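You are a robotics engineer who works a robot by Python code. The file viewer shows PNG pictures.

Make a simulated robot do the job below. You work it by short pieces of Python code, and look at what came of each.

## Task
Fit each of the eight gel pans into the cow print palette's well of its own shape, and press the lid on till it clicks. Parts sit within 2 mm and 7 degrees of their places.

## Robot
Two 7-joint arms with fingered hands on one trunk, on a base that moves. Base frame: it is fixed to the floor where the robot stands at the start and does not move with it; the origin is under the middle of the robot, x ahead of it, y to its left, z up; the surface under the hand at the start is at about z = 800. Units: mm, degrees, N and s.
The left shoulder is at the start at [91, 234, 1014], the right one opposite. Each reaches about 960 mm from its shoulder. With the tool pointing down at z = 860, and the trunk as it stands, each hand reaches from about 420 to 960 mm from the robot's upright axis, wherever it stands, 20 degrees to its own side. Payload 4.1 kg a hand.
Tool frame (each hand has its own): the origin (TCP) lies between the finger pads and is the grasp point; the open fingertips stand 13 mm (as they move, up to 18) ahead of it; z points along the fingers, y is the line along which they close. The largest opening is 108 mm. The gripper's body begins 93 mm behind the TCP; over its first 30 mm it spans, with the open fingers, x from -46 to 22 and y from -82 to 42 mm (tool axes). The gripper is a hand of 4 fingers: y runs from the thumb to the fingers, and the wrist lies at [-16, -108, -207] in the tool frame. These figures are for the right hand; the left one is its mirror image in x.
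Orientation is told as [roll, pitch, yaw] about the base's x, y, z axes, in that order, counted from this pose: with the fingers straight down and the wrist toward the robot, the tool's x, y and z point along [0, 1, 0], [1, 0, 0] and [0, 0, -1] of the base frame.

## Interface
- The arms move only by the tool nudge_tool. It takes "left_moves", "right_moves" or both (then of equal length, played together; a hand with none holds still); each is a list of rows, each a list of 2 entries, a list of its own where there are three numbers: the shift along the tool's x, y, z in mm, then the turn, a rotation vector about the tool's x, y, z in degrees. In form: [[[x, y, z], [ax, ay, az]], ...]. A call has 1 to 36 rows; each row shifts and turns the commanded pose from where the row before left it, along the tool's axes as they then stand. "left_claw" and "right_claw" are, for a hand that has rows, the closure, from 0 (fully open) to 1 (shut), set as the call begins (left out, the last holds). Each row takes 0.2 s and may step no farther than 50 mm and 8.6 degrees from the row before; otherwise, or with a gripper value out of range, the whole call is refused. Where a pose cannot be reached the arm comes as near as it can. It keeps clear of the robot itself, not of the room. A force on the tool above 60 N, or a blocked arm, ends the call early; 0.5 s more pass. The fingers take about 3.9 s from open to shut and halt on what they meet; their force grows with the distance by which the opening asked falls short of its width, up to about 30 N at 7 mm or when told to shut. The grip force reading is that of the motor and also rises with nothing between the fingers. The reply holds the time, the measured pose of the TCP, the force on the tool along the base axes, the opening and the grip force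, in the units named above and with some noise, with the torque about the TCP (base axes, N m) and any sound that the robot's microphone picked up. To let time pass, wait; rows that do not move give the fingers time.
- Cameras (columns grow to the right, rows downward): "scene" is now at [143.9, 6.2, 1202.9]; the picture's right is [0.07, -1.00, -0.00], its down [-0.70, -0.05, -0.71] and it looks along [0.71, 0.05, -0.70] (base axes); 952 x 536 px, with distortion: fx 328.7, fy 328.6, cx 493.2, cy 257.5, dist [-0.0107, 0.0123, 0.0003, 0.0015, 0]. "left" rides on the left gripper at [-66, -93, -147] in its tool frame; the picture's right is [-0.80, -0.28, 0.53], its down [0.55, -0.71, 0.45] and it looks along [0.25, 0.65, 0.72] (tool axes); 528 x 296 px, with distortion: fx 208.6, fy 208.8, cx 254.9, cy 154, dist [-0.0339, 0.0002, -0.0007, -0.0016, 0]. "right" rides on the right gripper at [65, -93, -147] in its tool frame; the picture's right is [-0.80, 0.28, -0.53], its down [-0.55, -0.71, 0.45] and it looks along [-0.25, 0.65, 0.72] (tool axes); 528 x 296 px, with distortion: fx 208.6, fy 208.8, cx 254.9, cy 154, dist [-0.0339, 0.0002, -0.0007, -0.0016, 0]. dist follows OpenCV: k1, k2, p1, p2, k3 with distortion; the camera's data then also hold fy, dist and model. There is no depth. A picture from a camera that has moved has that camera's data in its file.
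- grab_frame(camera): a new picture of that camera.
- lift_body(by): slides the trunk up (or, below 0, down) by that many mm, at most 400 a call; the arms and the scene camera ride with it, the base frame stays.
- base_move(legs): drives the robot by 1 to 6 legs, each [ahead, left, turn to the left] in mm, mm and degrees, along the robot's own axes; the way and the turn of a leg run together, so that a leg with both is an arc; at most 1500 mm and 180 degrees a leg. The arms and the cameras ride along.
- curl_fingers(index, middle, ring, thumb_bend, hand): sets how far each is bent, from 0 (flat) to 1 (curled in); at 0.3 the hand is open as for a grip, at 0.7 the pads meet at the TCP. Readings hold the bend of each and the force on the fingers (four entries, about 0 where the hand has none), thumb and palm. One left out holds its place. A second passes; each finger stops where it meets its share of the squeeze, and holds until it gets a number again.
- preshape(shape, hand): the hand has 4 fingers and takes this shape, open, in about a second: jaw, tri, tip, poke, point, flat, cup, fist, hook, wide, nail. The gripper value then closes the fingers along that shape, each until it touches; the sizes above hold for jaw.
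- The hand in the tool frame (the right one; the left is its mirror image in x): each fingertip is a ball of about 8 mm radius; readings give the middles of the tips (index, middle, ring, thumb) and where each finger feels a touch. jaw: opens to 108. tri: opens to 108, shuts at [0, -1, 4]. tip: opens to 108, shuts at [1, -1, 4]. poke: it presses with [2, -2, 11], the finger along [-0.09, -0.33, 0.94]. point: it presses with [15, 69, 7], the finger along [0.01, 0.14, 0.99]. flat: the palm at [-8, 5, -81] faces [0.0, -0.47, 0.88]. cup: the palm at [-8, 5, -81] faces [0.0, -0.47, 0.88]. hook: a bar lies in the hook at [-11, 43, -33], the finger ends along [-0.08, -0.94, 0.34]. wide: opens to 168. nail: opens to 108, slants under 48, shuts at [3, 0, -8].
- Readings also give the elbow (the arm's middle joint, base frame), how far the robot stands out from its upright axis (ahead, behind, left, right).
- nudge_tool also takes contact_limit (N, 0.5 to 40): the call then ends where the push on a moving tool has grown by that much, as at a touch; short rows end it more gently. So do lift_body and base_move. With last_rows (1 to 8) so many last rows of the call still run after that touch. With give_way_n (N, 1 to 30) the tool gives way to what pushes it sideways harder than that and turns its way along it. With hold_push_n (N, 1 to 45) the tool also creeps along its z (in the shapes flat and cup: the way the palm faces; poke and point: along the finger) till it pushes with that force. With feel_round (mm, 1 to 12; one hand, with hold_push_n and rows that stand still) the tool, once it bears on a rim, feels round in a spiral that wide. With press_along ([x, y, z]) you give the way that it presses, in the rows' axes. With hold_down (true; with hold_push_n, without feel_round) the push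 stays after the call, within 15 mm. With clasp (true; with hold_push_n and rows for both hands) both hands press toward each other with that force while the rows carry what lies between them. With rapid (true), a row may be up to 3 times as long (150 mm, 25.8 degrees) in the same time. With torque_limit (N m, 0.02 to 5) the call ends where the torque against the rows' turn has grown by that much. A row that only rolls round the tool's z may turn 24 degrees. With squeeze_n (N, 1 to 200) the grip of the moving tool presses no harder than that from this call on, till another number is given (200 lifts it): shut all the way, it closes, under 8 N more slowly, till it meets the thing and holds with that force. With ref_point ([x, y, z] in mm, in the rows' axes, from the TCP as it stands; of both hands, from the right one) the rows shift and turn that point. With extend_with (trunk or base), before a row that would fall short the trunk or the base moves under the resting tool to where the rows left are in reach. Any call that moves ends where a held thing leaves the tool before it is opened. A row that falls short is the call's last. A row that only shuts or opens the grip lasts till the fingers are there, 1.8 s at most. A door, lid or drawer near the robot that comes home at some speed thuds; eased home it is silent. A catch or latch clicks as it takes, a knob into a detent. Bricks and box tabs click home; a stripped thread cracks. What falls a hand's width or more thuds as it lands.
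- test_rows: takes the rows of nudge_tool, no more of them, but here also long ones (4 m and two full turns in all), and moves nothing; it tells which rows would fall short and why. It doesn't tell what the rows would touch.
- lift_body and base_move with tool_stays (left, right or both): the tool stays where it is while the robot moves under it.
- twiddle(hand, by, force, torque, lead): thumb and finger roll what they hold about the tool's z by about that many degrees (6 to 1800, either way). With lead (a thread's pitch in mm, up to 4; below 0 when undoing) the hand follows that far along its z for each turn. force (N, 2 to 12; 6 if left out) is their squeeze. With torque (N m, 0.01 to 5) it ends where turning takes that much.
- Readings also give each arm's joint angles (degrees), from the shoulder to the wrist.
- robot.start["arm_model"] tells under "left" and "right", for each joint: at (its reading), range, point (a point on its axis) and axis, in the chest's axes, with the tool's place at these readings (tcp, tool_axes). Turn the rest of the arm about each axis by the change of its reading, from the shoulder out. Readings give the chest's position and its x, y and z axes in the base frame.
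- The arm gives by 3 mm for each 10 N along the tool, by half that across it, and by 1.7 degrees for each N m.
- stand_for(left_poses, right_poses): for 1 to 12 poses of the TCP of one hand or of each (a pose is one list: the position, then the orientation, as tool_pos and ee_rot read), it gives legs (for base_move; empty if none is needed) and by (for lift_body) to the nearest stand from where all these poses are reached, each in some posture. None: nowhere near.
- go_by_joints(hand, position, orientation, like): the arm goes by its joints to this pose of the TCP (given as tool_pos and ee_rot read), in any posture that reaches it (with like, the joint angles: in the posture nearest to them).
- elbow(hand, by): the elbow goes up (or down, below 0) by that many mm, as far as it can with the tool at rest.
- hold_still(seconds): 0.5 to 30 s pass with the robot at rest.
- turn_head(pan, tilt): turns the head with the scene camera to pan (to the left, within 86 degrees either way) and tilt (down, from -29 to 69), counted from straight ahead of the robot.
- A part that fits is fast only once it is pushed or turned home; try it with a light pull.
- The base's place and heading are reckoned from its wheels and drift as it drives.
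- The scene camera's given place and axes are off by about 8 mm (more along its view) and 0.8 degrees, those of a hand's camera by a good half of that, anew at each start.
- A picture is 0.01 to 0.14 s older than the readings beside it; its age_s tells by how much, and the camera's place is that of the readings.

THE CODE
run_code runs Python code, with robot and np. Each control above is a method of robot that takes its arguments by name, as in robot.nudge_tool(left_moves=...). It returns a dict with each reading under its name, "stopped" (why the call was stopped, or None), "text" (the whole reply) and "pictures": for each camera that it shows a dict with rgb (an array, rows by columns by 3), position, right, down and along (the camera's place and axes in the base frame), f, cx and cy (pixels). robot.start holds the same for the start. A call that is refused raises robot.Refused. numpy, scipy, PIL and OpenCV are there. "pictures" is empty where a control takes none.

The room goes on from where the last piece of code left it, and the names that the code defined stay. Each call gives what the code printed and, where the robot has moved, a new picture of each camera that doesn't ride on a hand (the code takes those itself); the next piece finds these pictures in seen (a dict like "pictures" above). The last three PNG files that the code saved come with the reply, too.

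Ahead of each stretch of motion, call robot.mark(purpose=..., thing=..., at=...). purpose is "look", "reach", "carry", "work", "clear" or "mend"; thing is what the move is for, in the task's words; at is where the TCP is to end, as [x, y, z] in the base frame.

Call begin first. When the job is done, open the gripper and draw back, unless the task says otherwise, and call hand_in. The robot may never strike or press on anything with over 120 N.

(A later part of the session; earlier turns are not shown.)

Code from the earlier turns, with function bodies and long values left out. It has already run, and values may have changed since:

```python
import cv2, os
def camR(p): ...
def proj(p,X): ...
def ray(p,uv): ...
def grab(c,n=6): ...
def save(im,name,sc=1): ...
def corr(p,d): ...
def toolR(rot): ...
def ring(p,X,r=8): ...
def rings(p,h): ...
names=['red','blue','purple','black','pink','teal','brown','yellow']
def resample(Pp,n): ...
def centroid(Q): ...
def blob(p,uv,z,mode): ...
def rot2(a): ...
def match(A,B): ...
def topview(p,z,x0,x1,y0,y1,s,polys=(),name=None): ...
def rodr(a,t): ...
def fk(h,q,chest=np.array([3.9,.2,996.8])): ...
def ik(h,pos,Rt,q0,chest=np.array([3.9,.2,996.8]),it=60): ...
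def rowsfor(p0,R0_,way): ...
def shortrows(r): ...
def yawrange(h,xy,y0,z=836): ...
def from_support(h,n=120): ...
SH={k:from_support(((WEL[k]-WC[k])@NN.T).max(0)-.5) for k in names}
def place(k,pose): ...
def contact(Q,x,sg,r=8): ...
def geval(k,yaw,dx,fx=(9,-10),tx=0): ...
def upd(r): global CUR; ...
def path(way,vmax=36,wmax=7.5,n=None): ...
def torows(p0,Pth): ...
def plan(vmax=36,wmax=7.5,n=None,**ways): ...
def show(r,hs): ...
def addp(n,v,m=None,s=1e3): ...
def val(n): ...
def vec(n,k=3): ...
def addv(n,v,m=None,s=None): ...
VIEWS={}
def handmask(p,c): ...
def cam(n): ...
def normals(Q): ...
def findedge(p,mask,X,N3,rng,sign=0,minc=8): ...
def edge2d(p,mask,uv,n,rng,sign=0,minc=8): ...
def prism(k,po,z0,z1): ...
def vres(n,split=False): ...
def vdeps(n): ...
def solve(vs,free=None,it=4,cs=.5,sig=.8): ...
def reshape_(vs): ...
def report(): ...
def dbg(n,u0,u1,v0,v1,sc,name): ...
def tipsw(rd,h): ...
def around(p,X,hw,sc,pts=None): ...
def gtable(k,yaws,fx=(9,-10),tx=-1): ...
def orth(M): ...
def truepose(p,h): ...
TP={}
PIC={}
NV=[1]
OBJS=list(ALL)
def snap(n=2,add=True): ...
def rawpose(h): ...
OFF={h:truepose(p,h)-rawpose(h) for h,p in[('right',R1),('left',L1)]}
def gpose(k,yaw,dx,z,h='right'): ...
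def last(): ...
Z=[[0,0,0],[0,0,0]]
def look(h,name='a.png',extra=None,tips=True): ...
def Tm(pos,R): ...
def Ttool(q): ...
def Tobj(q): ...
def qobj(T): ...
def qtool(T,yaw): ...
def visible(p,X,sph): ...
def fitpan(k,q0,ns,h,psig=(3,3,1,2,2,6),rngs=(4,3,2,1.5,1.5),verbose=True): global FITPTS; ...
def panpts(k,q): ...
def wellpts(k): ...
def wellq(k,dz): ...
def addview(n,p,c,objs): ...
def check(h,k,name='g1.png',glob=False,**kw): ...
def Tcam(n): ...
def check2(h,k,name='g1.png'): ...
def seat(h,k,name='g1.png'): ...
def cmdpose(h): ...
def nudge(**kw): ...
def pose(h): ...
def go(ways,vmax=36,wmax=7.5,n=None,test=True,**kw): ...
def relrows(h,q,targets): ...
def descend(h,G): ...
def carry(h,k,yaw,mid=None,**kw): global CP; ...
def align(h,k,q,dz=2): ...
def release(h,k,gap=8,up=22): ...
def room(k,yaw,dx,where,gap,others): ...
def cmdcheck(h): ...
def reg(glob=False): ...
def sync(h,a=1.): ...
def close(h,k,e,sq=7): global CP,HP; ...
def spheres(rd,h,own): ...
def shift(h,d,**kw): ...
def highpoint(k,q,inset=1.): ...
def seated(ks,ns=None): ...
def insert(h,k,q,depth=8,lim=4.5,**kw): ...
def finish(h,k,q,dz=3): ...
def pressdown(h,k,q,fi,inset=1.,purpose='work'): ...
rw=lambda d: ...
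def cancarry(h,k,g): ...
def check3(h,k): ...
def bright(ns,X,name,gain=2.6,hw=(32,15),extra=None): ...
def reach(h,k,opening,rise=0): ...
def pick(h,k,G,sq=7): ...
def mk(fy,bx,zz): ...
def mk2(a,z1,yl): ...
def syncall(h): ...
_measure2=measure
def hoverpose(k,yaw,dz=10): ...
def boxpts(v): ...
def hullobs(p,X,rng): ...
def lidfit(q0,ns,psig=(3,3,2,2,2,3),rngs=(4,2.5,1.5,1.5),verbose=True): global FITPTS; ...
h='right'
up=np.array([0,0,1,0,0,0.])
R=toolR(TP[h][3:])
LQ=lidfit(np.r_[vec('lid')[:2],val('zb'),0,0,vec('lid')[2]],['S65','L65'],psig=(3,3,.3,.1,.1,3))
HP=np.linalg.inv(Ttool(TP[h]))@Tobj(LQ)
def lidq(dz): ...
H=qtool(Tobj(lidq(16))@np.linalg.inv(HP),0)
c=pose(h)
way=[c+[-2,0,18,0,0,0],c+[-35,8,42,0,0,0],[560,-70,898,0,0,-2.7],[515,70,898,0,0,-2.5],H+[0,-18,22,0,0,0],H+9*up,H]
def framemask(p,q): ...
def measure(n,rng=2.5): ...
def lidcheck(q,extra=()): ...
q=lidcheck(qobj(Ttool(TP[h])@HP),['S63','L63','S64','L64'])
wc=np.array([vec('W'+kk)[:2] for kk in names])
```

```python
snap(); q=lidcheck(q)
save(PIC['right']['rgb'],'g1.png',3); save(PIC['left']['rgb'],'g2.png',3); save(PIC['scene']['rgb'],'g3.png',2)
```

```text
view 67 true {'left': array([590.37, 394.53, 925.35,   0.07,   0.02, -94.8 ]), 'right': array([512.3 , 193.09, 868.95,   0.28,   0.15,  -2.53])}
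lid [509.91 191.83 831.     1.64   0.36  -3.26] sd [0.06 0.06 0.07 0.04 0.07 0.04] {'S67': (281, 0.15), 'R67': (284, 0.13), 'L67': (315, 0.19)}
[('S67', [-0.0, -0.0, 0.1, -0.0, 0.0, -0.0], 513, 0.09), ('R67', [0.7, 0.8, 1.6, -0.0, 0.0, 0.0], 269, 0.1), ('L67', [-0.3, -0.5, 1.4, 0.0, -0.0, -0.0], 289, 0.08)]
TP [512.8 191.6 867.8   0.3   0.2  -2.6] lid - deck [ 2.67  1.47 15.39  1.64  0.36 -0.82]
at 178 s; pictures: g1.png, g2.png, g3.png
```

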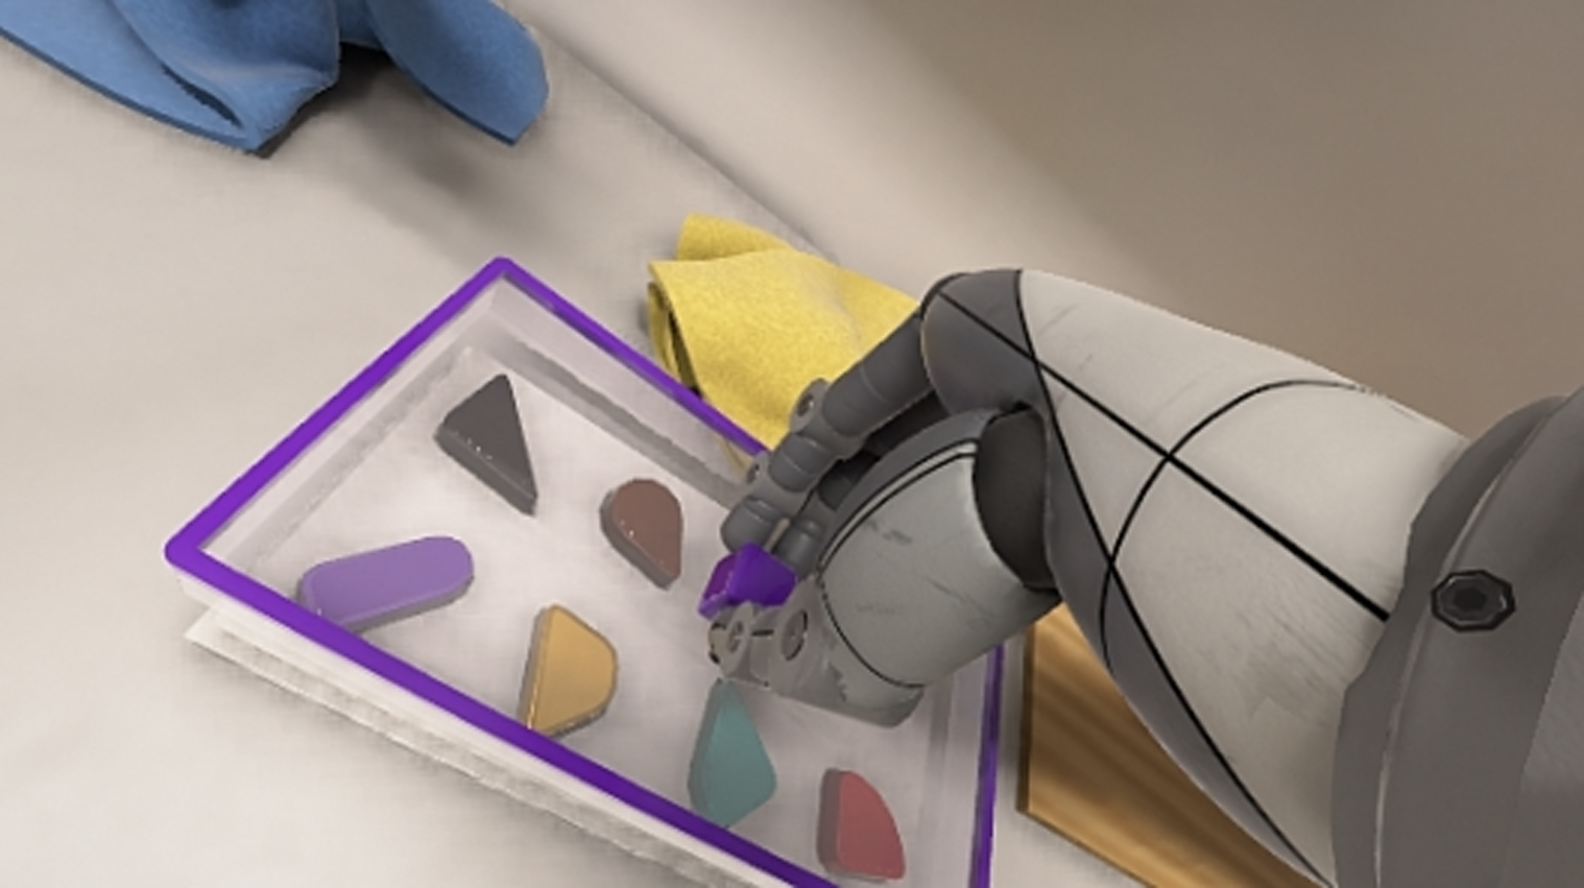

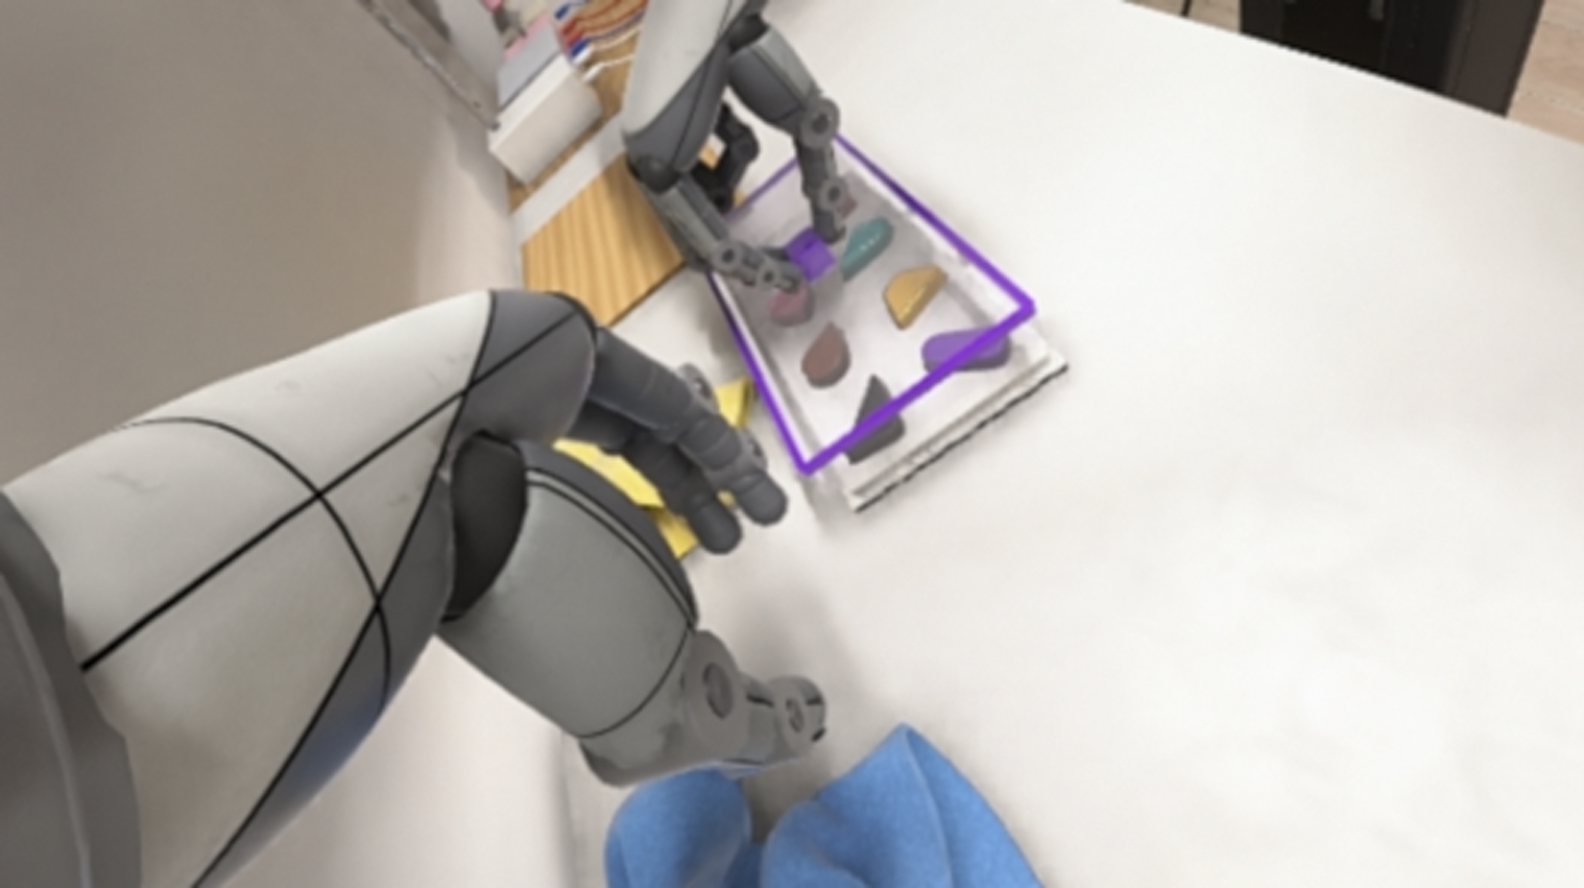

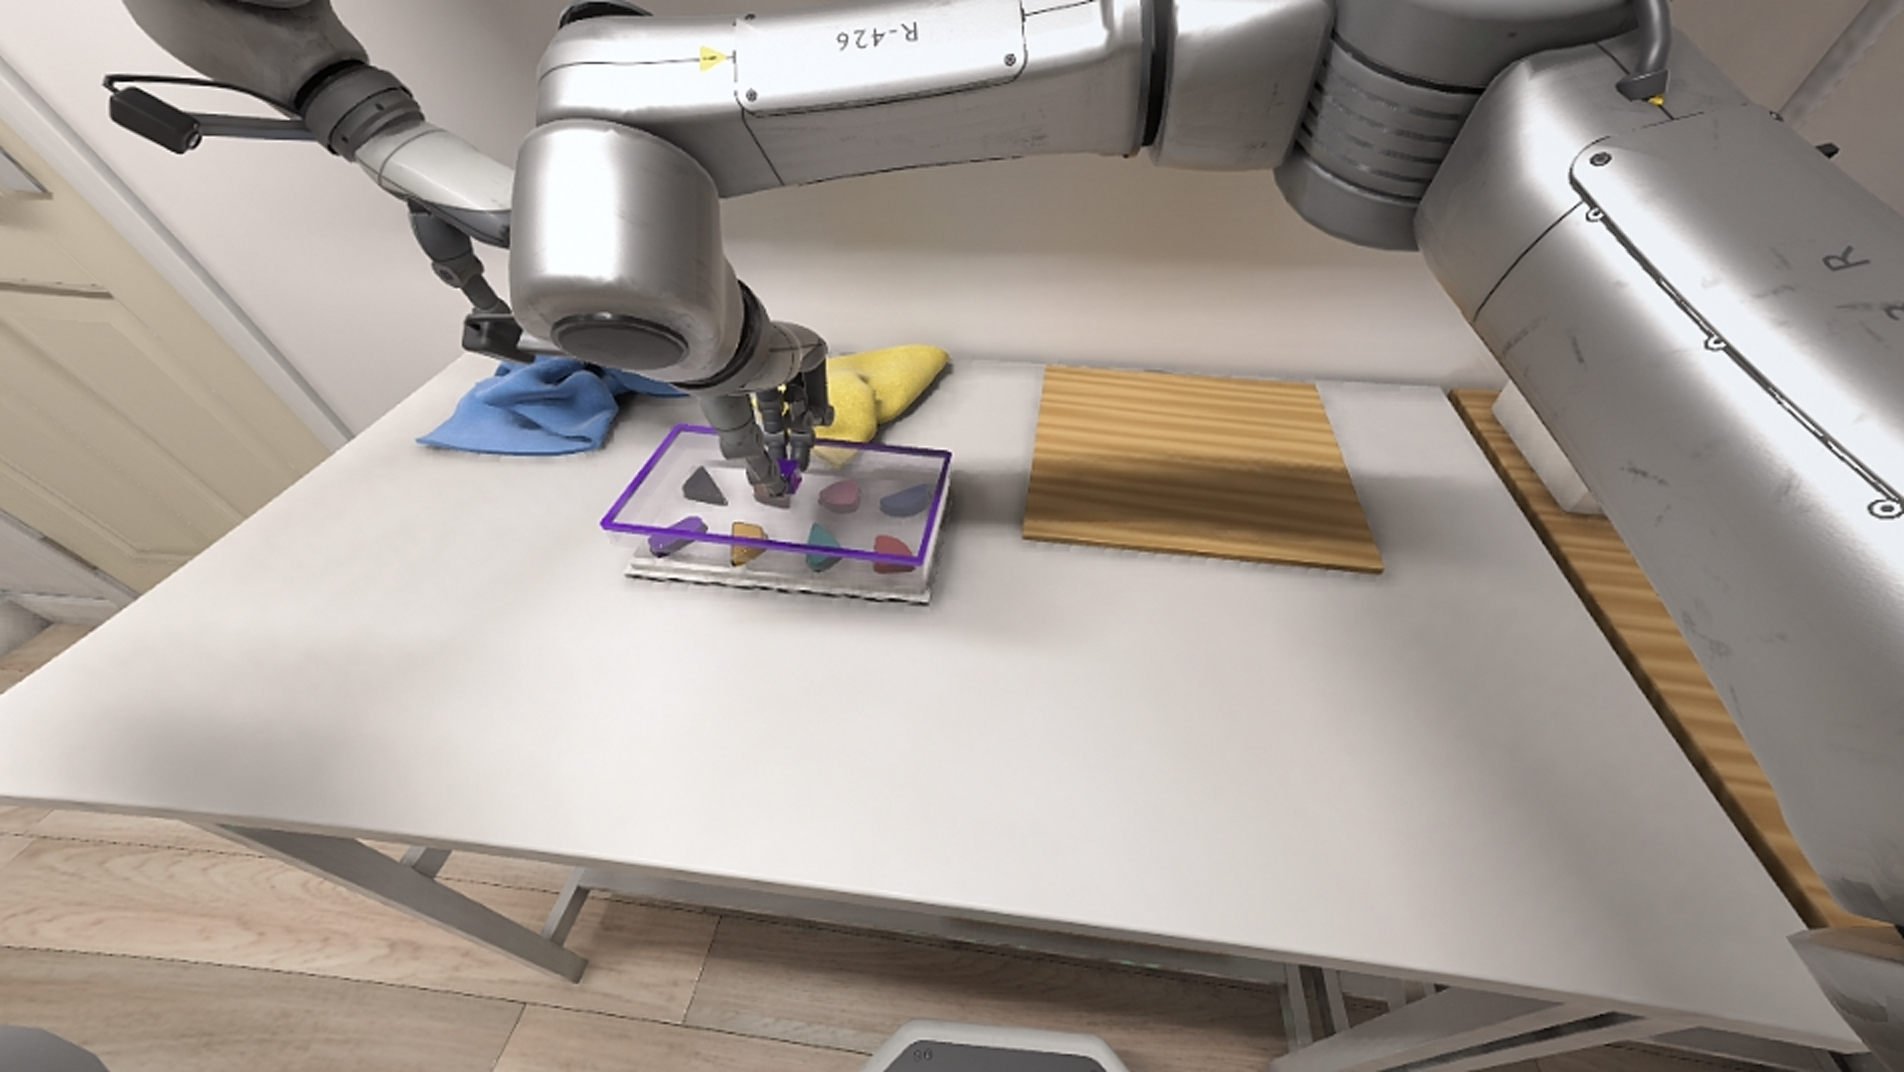

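```python
h='right'
syncall(h); print(pose(h), TP[h])
tgt=lidq(4.5); tgt[:2]+=np.array([-0.2,0.1])
mids=[q+(tgt-q)*np.array([a,a,b,a,a,a]) for a,b in [(0.35,0.15),(0.75,0.45),(1,0.8),(1,1)]]
rows=relrows(h,q,mids); print(np.round(np.array(rows).reshape(-1,6),2))
robot.mark(purpose='carry',thing='lid',at=[509.8,191.2,845.0])
r=nudge(right_moves=rows)
snap(); q=lidcheck(tgt)
```

```text
[512.80736158 191.59908752 867.82098575   0.25120886   0.16787654  -2.56495044] [512.80736158 191.59908752 867.82098575   0.25120886   0.16787654  -2.56495044]
[[-0.15 -1.08  1.63 -0.16 -0.57 -0.29]
 [-0.14 -1.24  3.26 -0.18 -0.65 -0.33]
 [-0.03 -0.79  3.81 -0.11 -0.41 -0.21]
 [ 0.05 -0.01  2.18  0.    0.    0.  ]]
t 179.0 stopped None {'right_touch': [[9.7, 9.1, 3.9], [-8.7, 8.1, 3.6], None, [-0.3, -11.5, 3.0]], "right joints allow a turn about the tool's z of": [60.0, -70.0]}
  right tool_pos=[506.0, 190.5, 856.1] ee_rot=[-1.7, -0.6, -1.8] wrist_force=[0.0, -0.2, -1.6] moment=[0.0, 0.01, -0.01] gripper_width=15.8 grasp_force=14.1 finger forces=[5.3, 6.9, 0.1, 0.0, 12.0, 0.0] fingertips=[[9.5, 14.0, 4.4], [-9.0, 14.4, 3.3], [-27.3, -5.2, -70.6], [-0.4, -16.9, 3.2]] joint angles=[110.4, 13.7, -79.1, 88.5, -108.5, 89.7, -80.5]
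  read-cmd {'right': [-2.7, -1.0, -2.1, -0.3, -0.1, -0.1]}
view 68 true {'left': array([590.26, 394.71, 925.27,   0.06,   0.  , -94.79]), 'right': array([508.18, 192.39, 856.55,  -1.61,  -0.59,  -1.72])}
lid [504.51 190.2  819.39   0.05   0.15  -2.27] sd [0.06 0.06 0.08 0.05 0.07 0.05] {'S68': (300, 0.13), 'R68': (265, 0.19), 'L68': (304, 0.25)}
[('S68', [-0.0, 0.0, -0.0, -0.0, 0.0, -0.0], 483, 0.09), ('R68', [0.6, 1.4, 0.5, -0.1, -0.1, -0.1], 285, 0.14), ('L68', [-0.2, -0.5, 1.1, 0.0, -0.0, -0.0], 265, 0.09)]
TP [507.5 191.  855.8  -1.6  -0.5  -1.7] lid - deck [-2.73 -0.16  3.78  0.05  0.15  0.17]
at 179 s; pictures: scene
```

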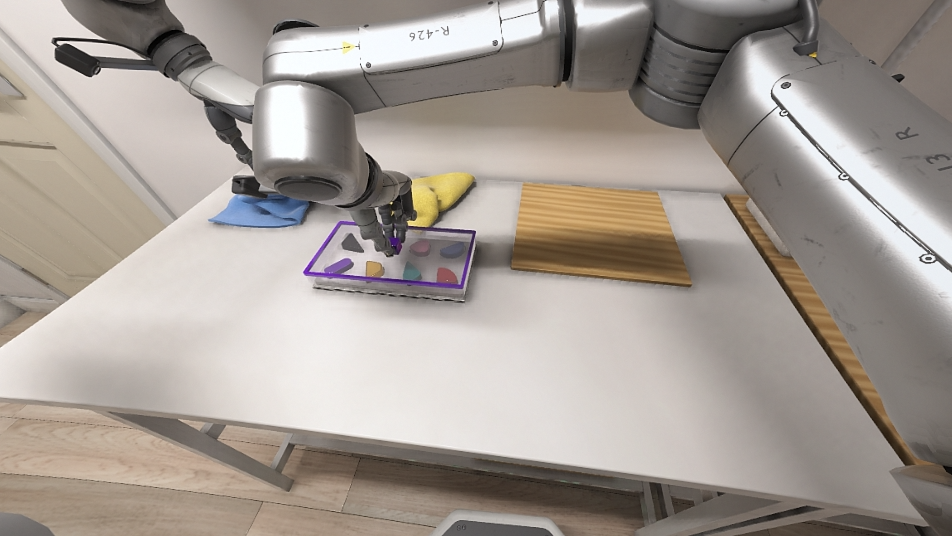

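```python
syncall(h)
tgt=lidq(2.6); tgt[:2]+=np.array([-0.25,0.05]); tgt[3:]=[0.03,0.08,tgt[5]+0.05]
mids=[q+(tgt-q)*a for a in (0.5,1)]
rows=relrows(h,q,mids); print(np.round(np.array(rows).reshape(-1,6),2))
r=nudge(right_moves=rows)
snap(); q=lidcheck(tgt)
```

```text
[[ 0.16  1.21  0.59 -0.04 -0.01  0.06]
 [ 0.16  1.21  0.59 -0.04 -0.01  0.06]]
t 179.9 stopped None {'right_touch': [[9.2, 9.2, 4.1], [-9.0, 7.7, 4.1], None, [0.0, -12.0, 3.2]], "right joints allow a turn about the tool's z of": [50.0, -70.0]}
  right tool_pos=[509.0, 190.7, 855.6] ee_rot=[-1.7, -0.6, -1.8] wrist_force=[-0.1, 0.3, -1.3] moment=[0.0, 0.03, 0.0] gripper_width=15.6 grasp_force=14.0 finger forces=[5.1, 7.1, 0.0, 0.1, 12.2, 0.0] fingertips=[[9.5, 14.0, 4.4], [-9.7, 13.5, 4.4], [-27.3, -5.2, -70.6], [-0.4, -16.9, 3.2]] joint angles=[110.3, 13.7, -79.2, 88.1, -108.6, 89.4, -80.8]
  read-cmd {'right': [0.6, -0.0, 0.7, 0.0, 0.1, 0.1]}
view 69 true {'left': array([590.26, 394.8 , 925.27,   0.06,   0.  , -94.79]), 'right': array([510.71, 192.8 , 856.57,  -1.63,  -0.59,  -1.69])}
lid [507.45 190.3  818.88   0.28  -0.34  -2.35] sd [0.06 0.06 0.08 0.05 0.07 0.04] {'S69': (293, 0.14), 'R69': (262, 0.14), 'L69': (316, 0.23)}
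[('S69', [-0.0, 0.0, 0.0, -0.0, 0.0, -0.0], 476, 0.08), ('R69', [0.8, 1.6, 1.1, -0.1, -0.0, -0.0], 284, 0.11), ('L69', [-0.3, -0.6, 1.0, 0.0, -0.0, -0.0], 261, 0.09)]
TP [510.2 190.9 855.3  -1.6  -0.5  -1.7] lid - deck [ 0.21 -0.07  3.26  0.28 -0.34  0.09]
at 180 s; pictures: scene
```

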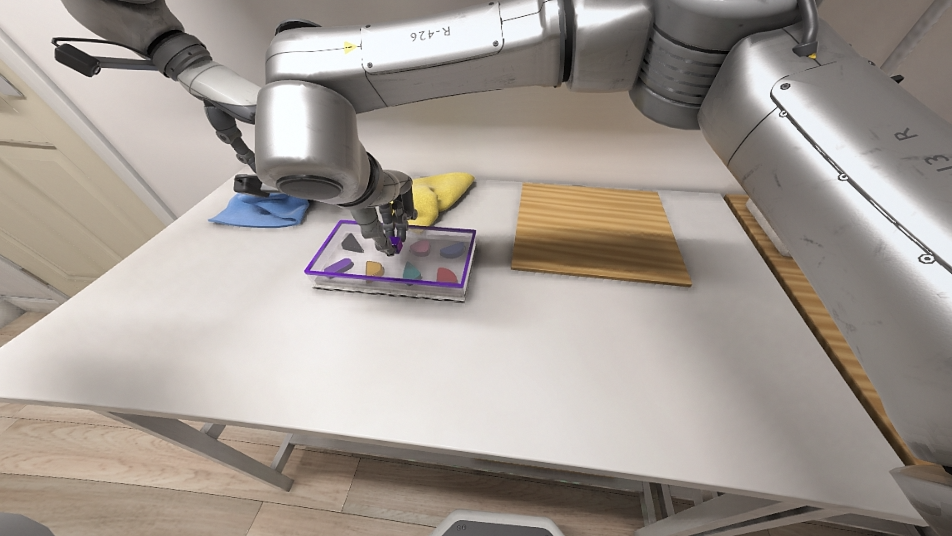

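```python
syncall(h)
def wrow(h,d,w=(0,0,0)):
    R=toolR(rawpose(h)[3:]); return [(R.T@np.array(d,float)).tolist(),(R.T@np.array(w,float)).tolist()]
rows=[wrow(h,[-0.25,0.05,-2.0])]+[wrow(h,[0,0,-2.0])]*5+[wrow(h,[0,0,-1.5])]
z0=rawpose(h)[2]
r=nudge(right_moves=rows,contact_limit=4)
print(r['text'][:600])
qp=q.copy(); qp[2]+=rawpose(h)[2]-z0
snap(); q=lidcheck(qp)
save(PIC['right']['rgb'],'g1.png',3); save(PIC['left']['rgb'],'g2.png',3)
```

```text
t 181.6 stopped stopped in row 6 (right hand): the force on the tool changed by as much as was asked; the commanded pose now lies on the row's line, as far along as the tool got {'right_touch': [[9.6, 9.2, 3.6], [-8.3, 8.1, 3.7], None, [0.5, -12.1, 2.1]], "right joints allow a turn about the tool's z of": [60.0, -70.0], 'stopped in row 6 (right hand)': "the force on the tool changed by as much as was asked; the commanded pose now lies on the row's line, as far along as the tool got"}
  right tool_pos=[509.4, 191.7, 848.3] ee_rot=[-1.6, -0.6, -1.8] wrist_force=[-1.1, -1.3, 0.5] moment=[-0.02, 0.03, 0.0] gripper_width=15.3 grasp_force=14.3 finger forces=[4.5, 7.6, 0.0, 0.1, 12.3, 0.1] fingertips=[[9.5, 14.0, 4.4], [-9.7, 13.5, 4.4], [-27.3, -5.2, -70.6], [-0.4, -16.9, 3.2]] joint angles=[109.8, 13.3, -79.8, 88.1, -109.2, 89.0, -80.3]
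  read-cmd {'right': [0.6, 0.9, 0.0, 0.1, 0.0, 0.0]}
time_s: 181.6
left_tool_pos: [590.6, 396.0, 926.6]
left_ee_rot: [0.0, 0.0, -94.9]
left_wrist_force: [0.6, -0.2, -0.3]
left_moment: [-0.04, -0.01, -0.02]
left_gripper_width: 47.7
left_grasp_force: 0.1
left_shape: tri
left_bend: [0.53, 0.53, 0.95, 0.53]
left_finger forces: [0.0, 0.0, 0.0, 0.0, 0.0, 0.0]
left_fingertips: [[-9.9, 30.9, 4.1], [9.0, 30.9, 4.1], [27.0, -7.6, -60.8], [3.0, -31.7, 2.9]]
left_joint angles: [110.0, 81.6, -105.7, 84.6, 150.6, -79.2, -79.9]
left_elbow: [276.8, 530.7, 1177.8]
right_tool_pos: [509.4, 191.7, 848.3]
right_ee_rot: [-1.6, -0.6, -1.8]
right_wrist_force: [-1.1, -1
view 70 true {'left': array([590.16, 394.72, 925.26,   0.06,   0.01, -94.79]), 'right': array([510.49, 192.25, 848.13,  -1.66,  -0.6 ,  -1.73])}
lid [507.31 190.87 810.68  -0.04  -0.04  -2.52] sd [0.07 0.07 0.1  0.06 0.08 0.05] {'S70': (246, 0.15), 'R70': (245, 0.16), 'L70': (310, 0.18)}
[('S70', [-0.0, 0.1, -0.1, -0.0, 0.0, -0.0], 405, 0.07), ('R70', [-0.0, 0.8, 0.8, -0.1, -0.1, -0.0], 273, 0.12), ('L70', [-0.4, -0.6, 1.1, -0.0, -0.0, -0.0], 230, 0.1)]
TP [510.2 191.7 847.   -1.6  -0.5  -1.7] lid - deck [ 0.07  0.51 -4.94 -0.04 -0.04 -0.08]
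at 182 s; pictures: scene, g1.png, g2.png
```

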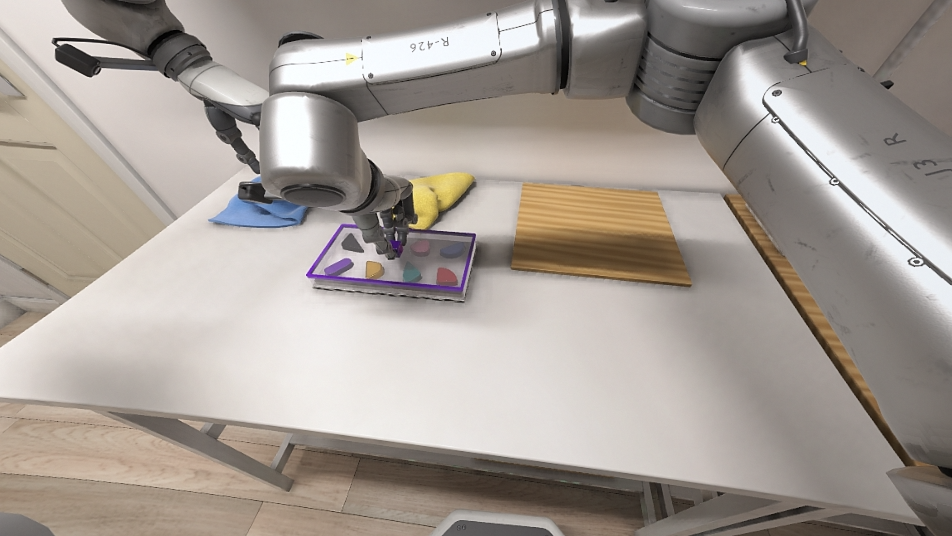

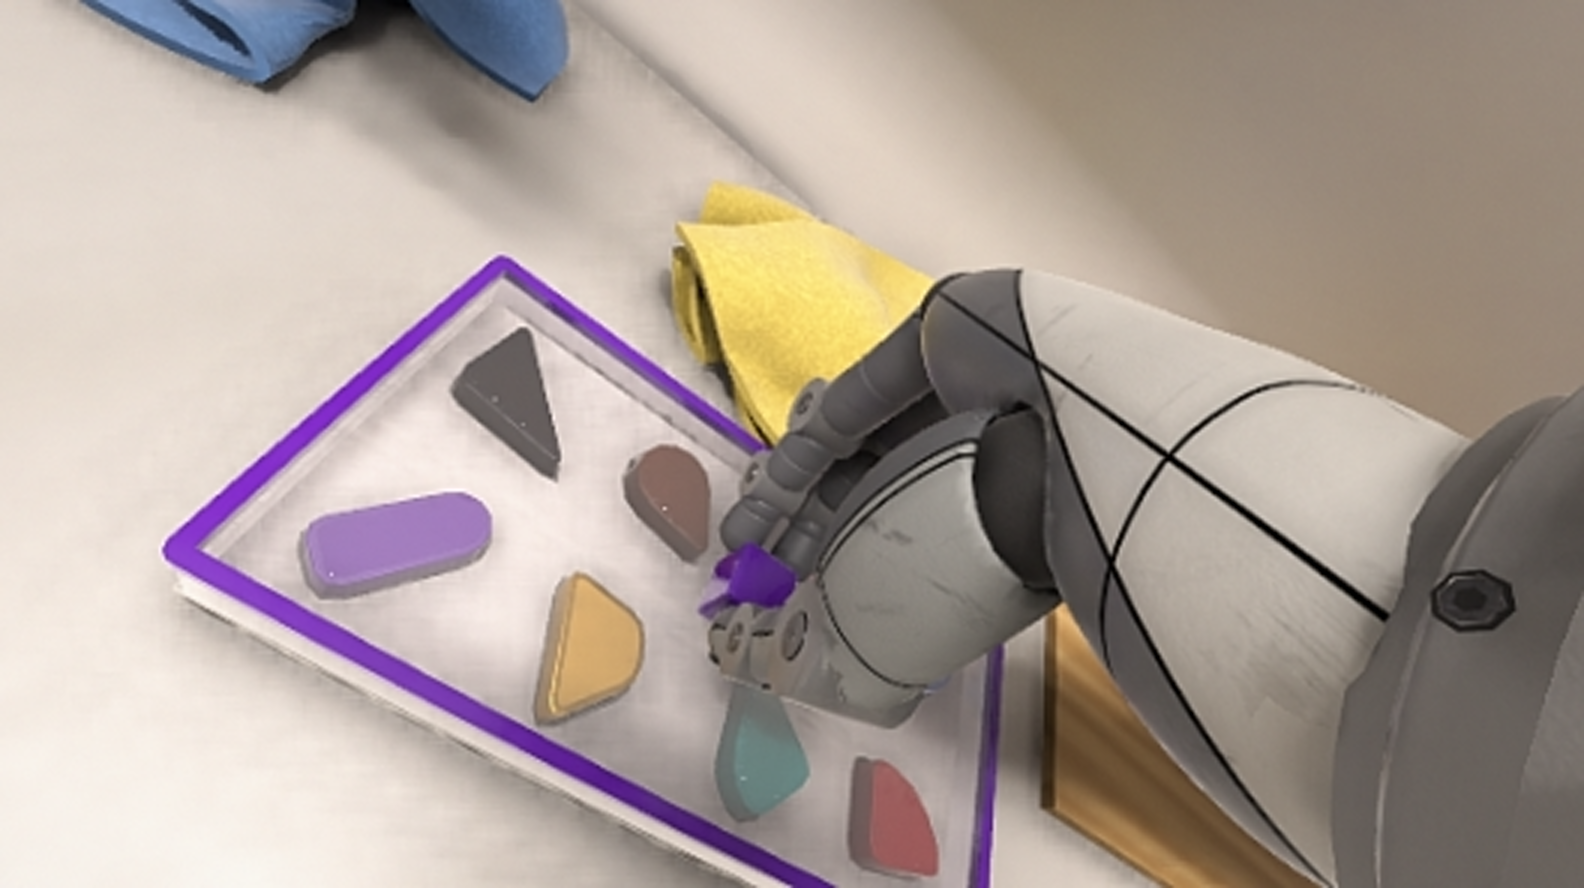

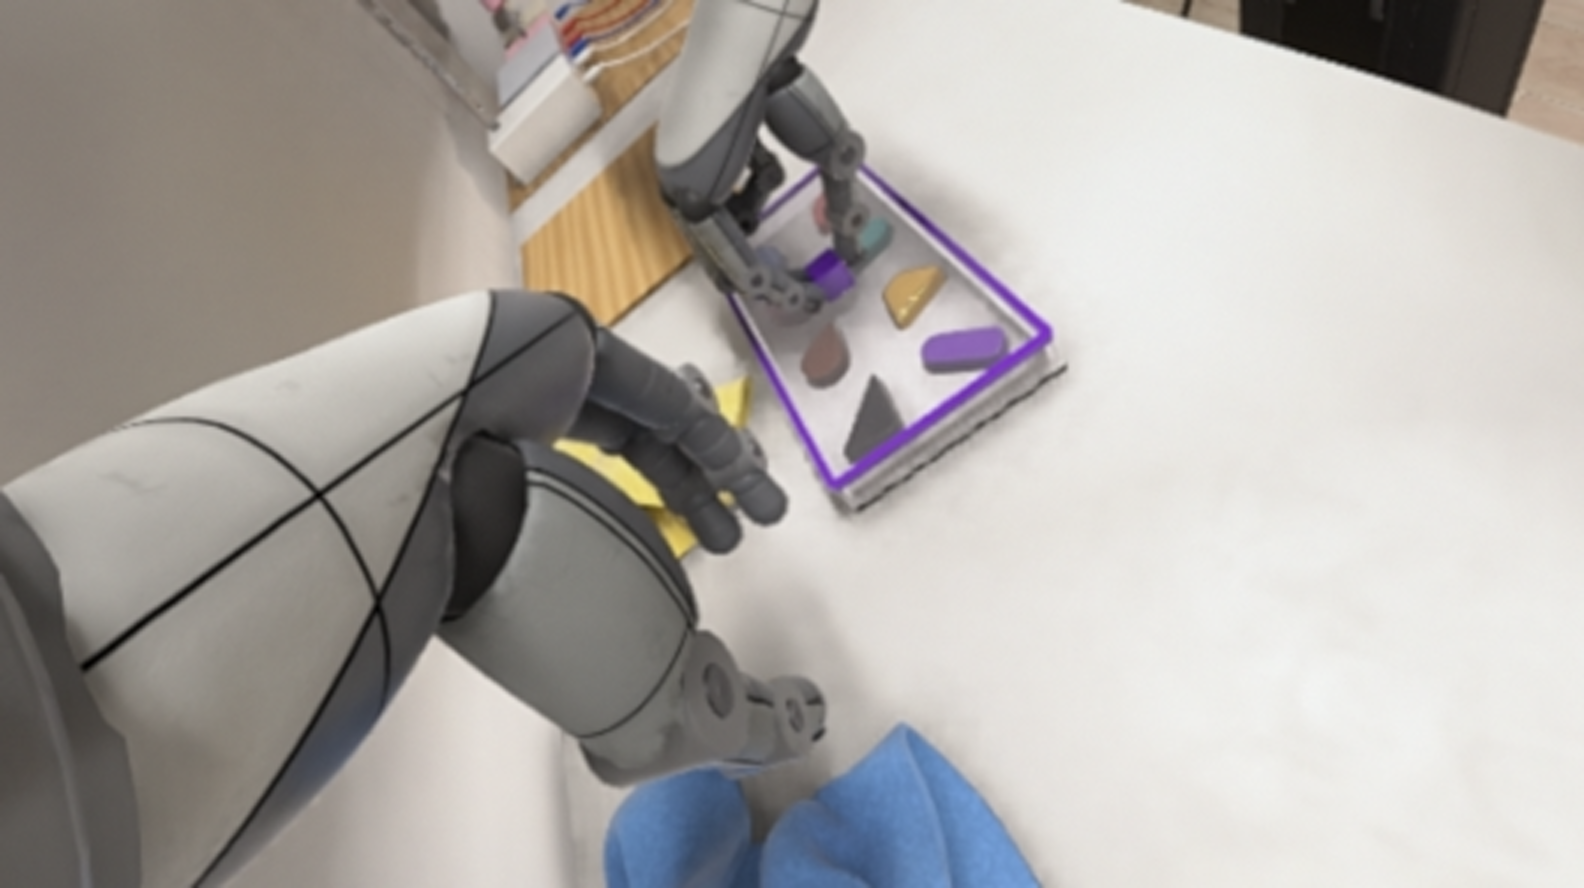

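```python
robot.mark(purpose='work',thing='lid',at=[509.4,191.7,844.5])
z0=rawpose(h)[2]
r=nudge(right_moves=[Z]*8,hold_push_n=20)
print([l for l in r['text'].split('\n') if not l.startswith('left_')])
qp=q.copy(); qp[2]-=1.5
snap(); q=lidcheck(qp)
save(PIC['right']['rgb'],'g1.png',3); save(PIC['left']['rgb'],'g2.png',3)
```

```text
t 183.7 stopped None {'left_mean force': [-0.16, 0.16, -0.25], 'right_mean force': [-0.75, -1.41, 15.14], 'right_touch': [[8.9, 8.0, 4.2], [-9.2, 8.4, 3.4], None, [0.3, -12.2, 2.6]], "right joints allow a turn about the tool's z of": [60.0, -70.0], 'heard': 'snap'}
  right tool_pos=[509.3, 193.2, 845.2] ee_rot=[-1.5, -0.7, -1.7] wrist_force=[-1.4, -3.2, 18.0] moment=[0.0, 0.05, 0.03] gripper_width=17.5 grasp_force=13.7 finger forces=[6.7, 8.4, 0.0, 0.1, 16.0, 0.0] fingertips=[[9.2, 13.0, 4.5], [-9.6, 13.2, 2.0], [-27.3, -5.2, -70.6], [-0.8, -18.2, 3.1]] joint angles=[109.4, 13.0, -80.1, 87.9, -109.6, 88.7, -80.2]
  read-cmd {'right': [0.6, 2.4, 0.0, 0.2, -0.1, 0.1]}
['time_s: 183.7', 'right_tool_pos: [509.3, 193.2, 845.2]', 'right_ee_rot: [-1.5, -0.7, -1.7]', 'right_wrist_force: [-1.4, -3.2, 18.0]', 'right_mean force: [-0.75, -1.41, 15.14]', 'right_moment: [0.0, 0.05, 0.03]', 'right_gripper_width: 17.5', 'right_grasp_force: 13.7', 'right_shape: tri', 'right_bend: [0.66, 0.67, 1.0, 0.62]', 'right_finger forces: [6.7, 8.4, 0.0, 0.1, 16.0, 0.0]', 'right_fingertips: [[9.2, 13.0, 4.5], [-9.6, 13.2, 2.0], [-27.3, -5.2, -70.6], [-0.8, -18.2, 3.1]]', 'right_touch: [[8.9, 8.0, 4.2], [-9.2, 8.4, 3.4], -, [0.3, -12.2, 2.6]]', 'right_joint angles: [109.4, 13.0, -80.1, 87.9, -109.6, 88.7, -80.2]', 'right_elbow: [447.8, -138.1, 1130.1]', "right joints allow a turn about the tool's z of: [60.0, -70.0]", 'trunk travel left (down, up): [-501.0, 439.0]', 'robot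 x, y, heading: [3.1, -2.6, 0.0]', 'stands out: [661.0, 289.0, 612.0, 310.0]', 'chest position: [1.9, 0.9, 994.1]', 'chest axes: [[1.0, 0.0, -0.0025], [0.0, 1.0, -0.0015], [0.0025, 0.0015, 1.0]]', 'head pan, tilt: [4.1, 44.3]', 'heard: snap']
view 71 true {'left': array([589.48, 394.38, 925.76,   0.1 ,   0.03, -94.79]), 'right': array([509.78, 193.37, 845.11,  -1.45,  -0.62,  -1.79])}
lid [507.16 190.48 809.5   -0.03  -0.06  -2.54] sd [0.07 0.07 0.11 0.07 0.08 0.05] {'S71': (237, 0.15), 'R71': (244, 0.16), 'L71': (294, 0.2)}
[('S71', [-0.0, 0.1, -0.0, -0.0, 0.0, -0.0], 403, 0.08), ('R71', [0.9, 0.8, 1.5, -0.0, -0.0, -0.1], 269, 0.11), ('L71', [-0.4, -0.8, 1.2, -0.0, 0.0, -0.0], 225, 0.1)]
TP [510.3 191.7 844.2  -1.5  -0.6  -1.8] lid - deck [-0.08  0.12 -6.12 -0.03 -0.06 -0.11]
at 184 s; pictures: scene, g1.png, g2.png
```

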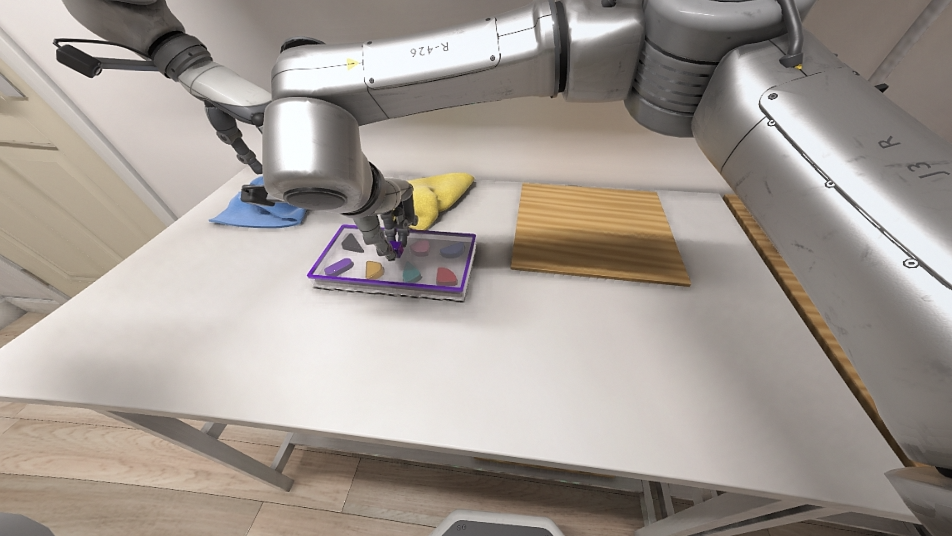

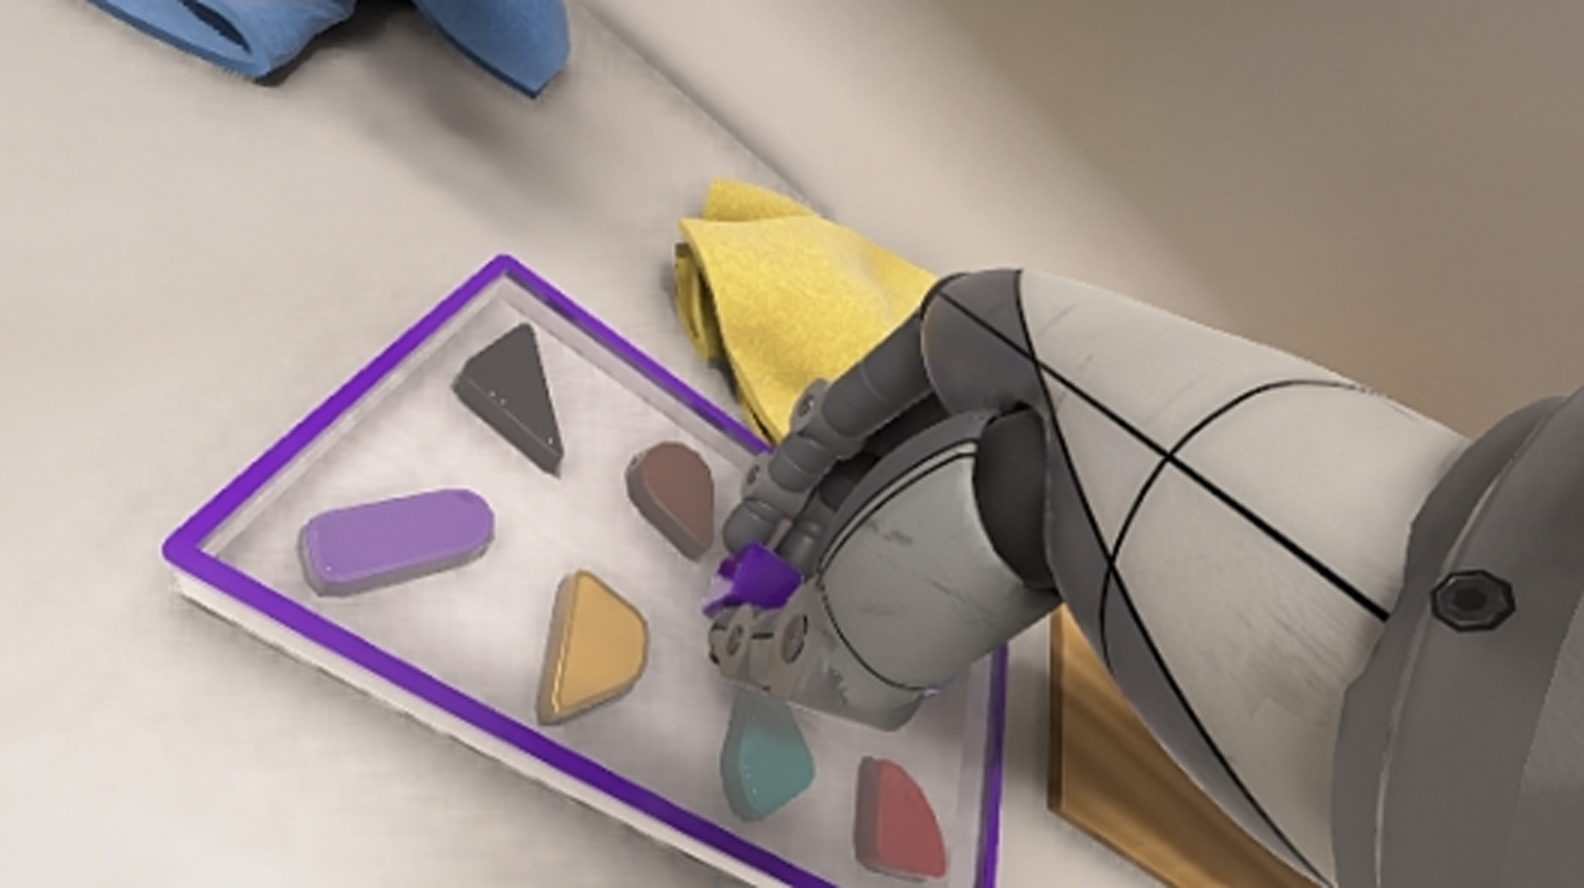

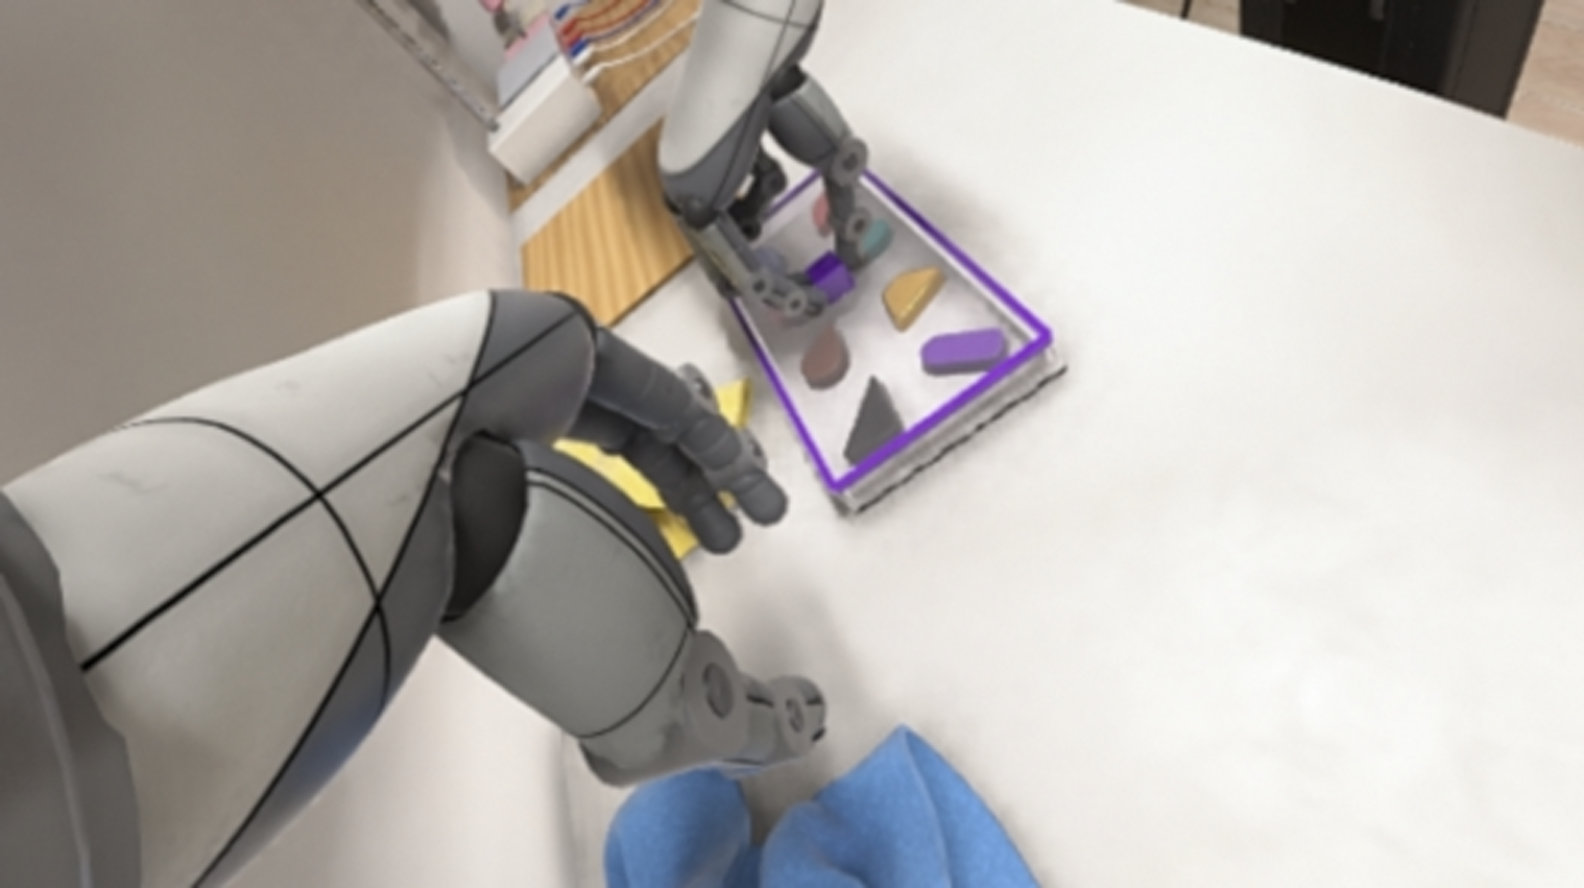

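```python
pr=grab('right',6); pl=grab('left',6); ps=grab('scene',6)
import cv2
def enh(a):
    a=a.astype(float); lo,hi=np.percentile(a,[15,99.8]); return np.clip((a-lo)/(hi-lo)*255,0,255).astype(np.uint8)
save(enh(pr['rgb'][160:280,40:220]),'g1.png',9)
save(enh(pl['rgb'][90:185,250:375]),'g2.png',12)
save(enh(ps['rgb'][215:315,295:490]),'g3.png',9)
```

```text
at 184 s; pictures: g1.png, g2.png, g3.png
```

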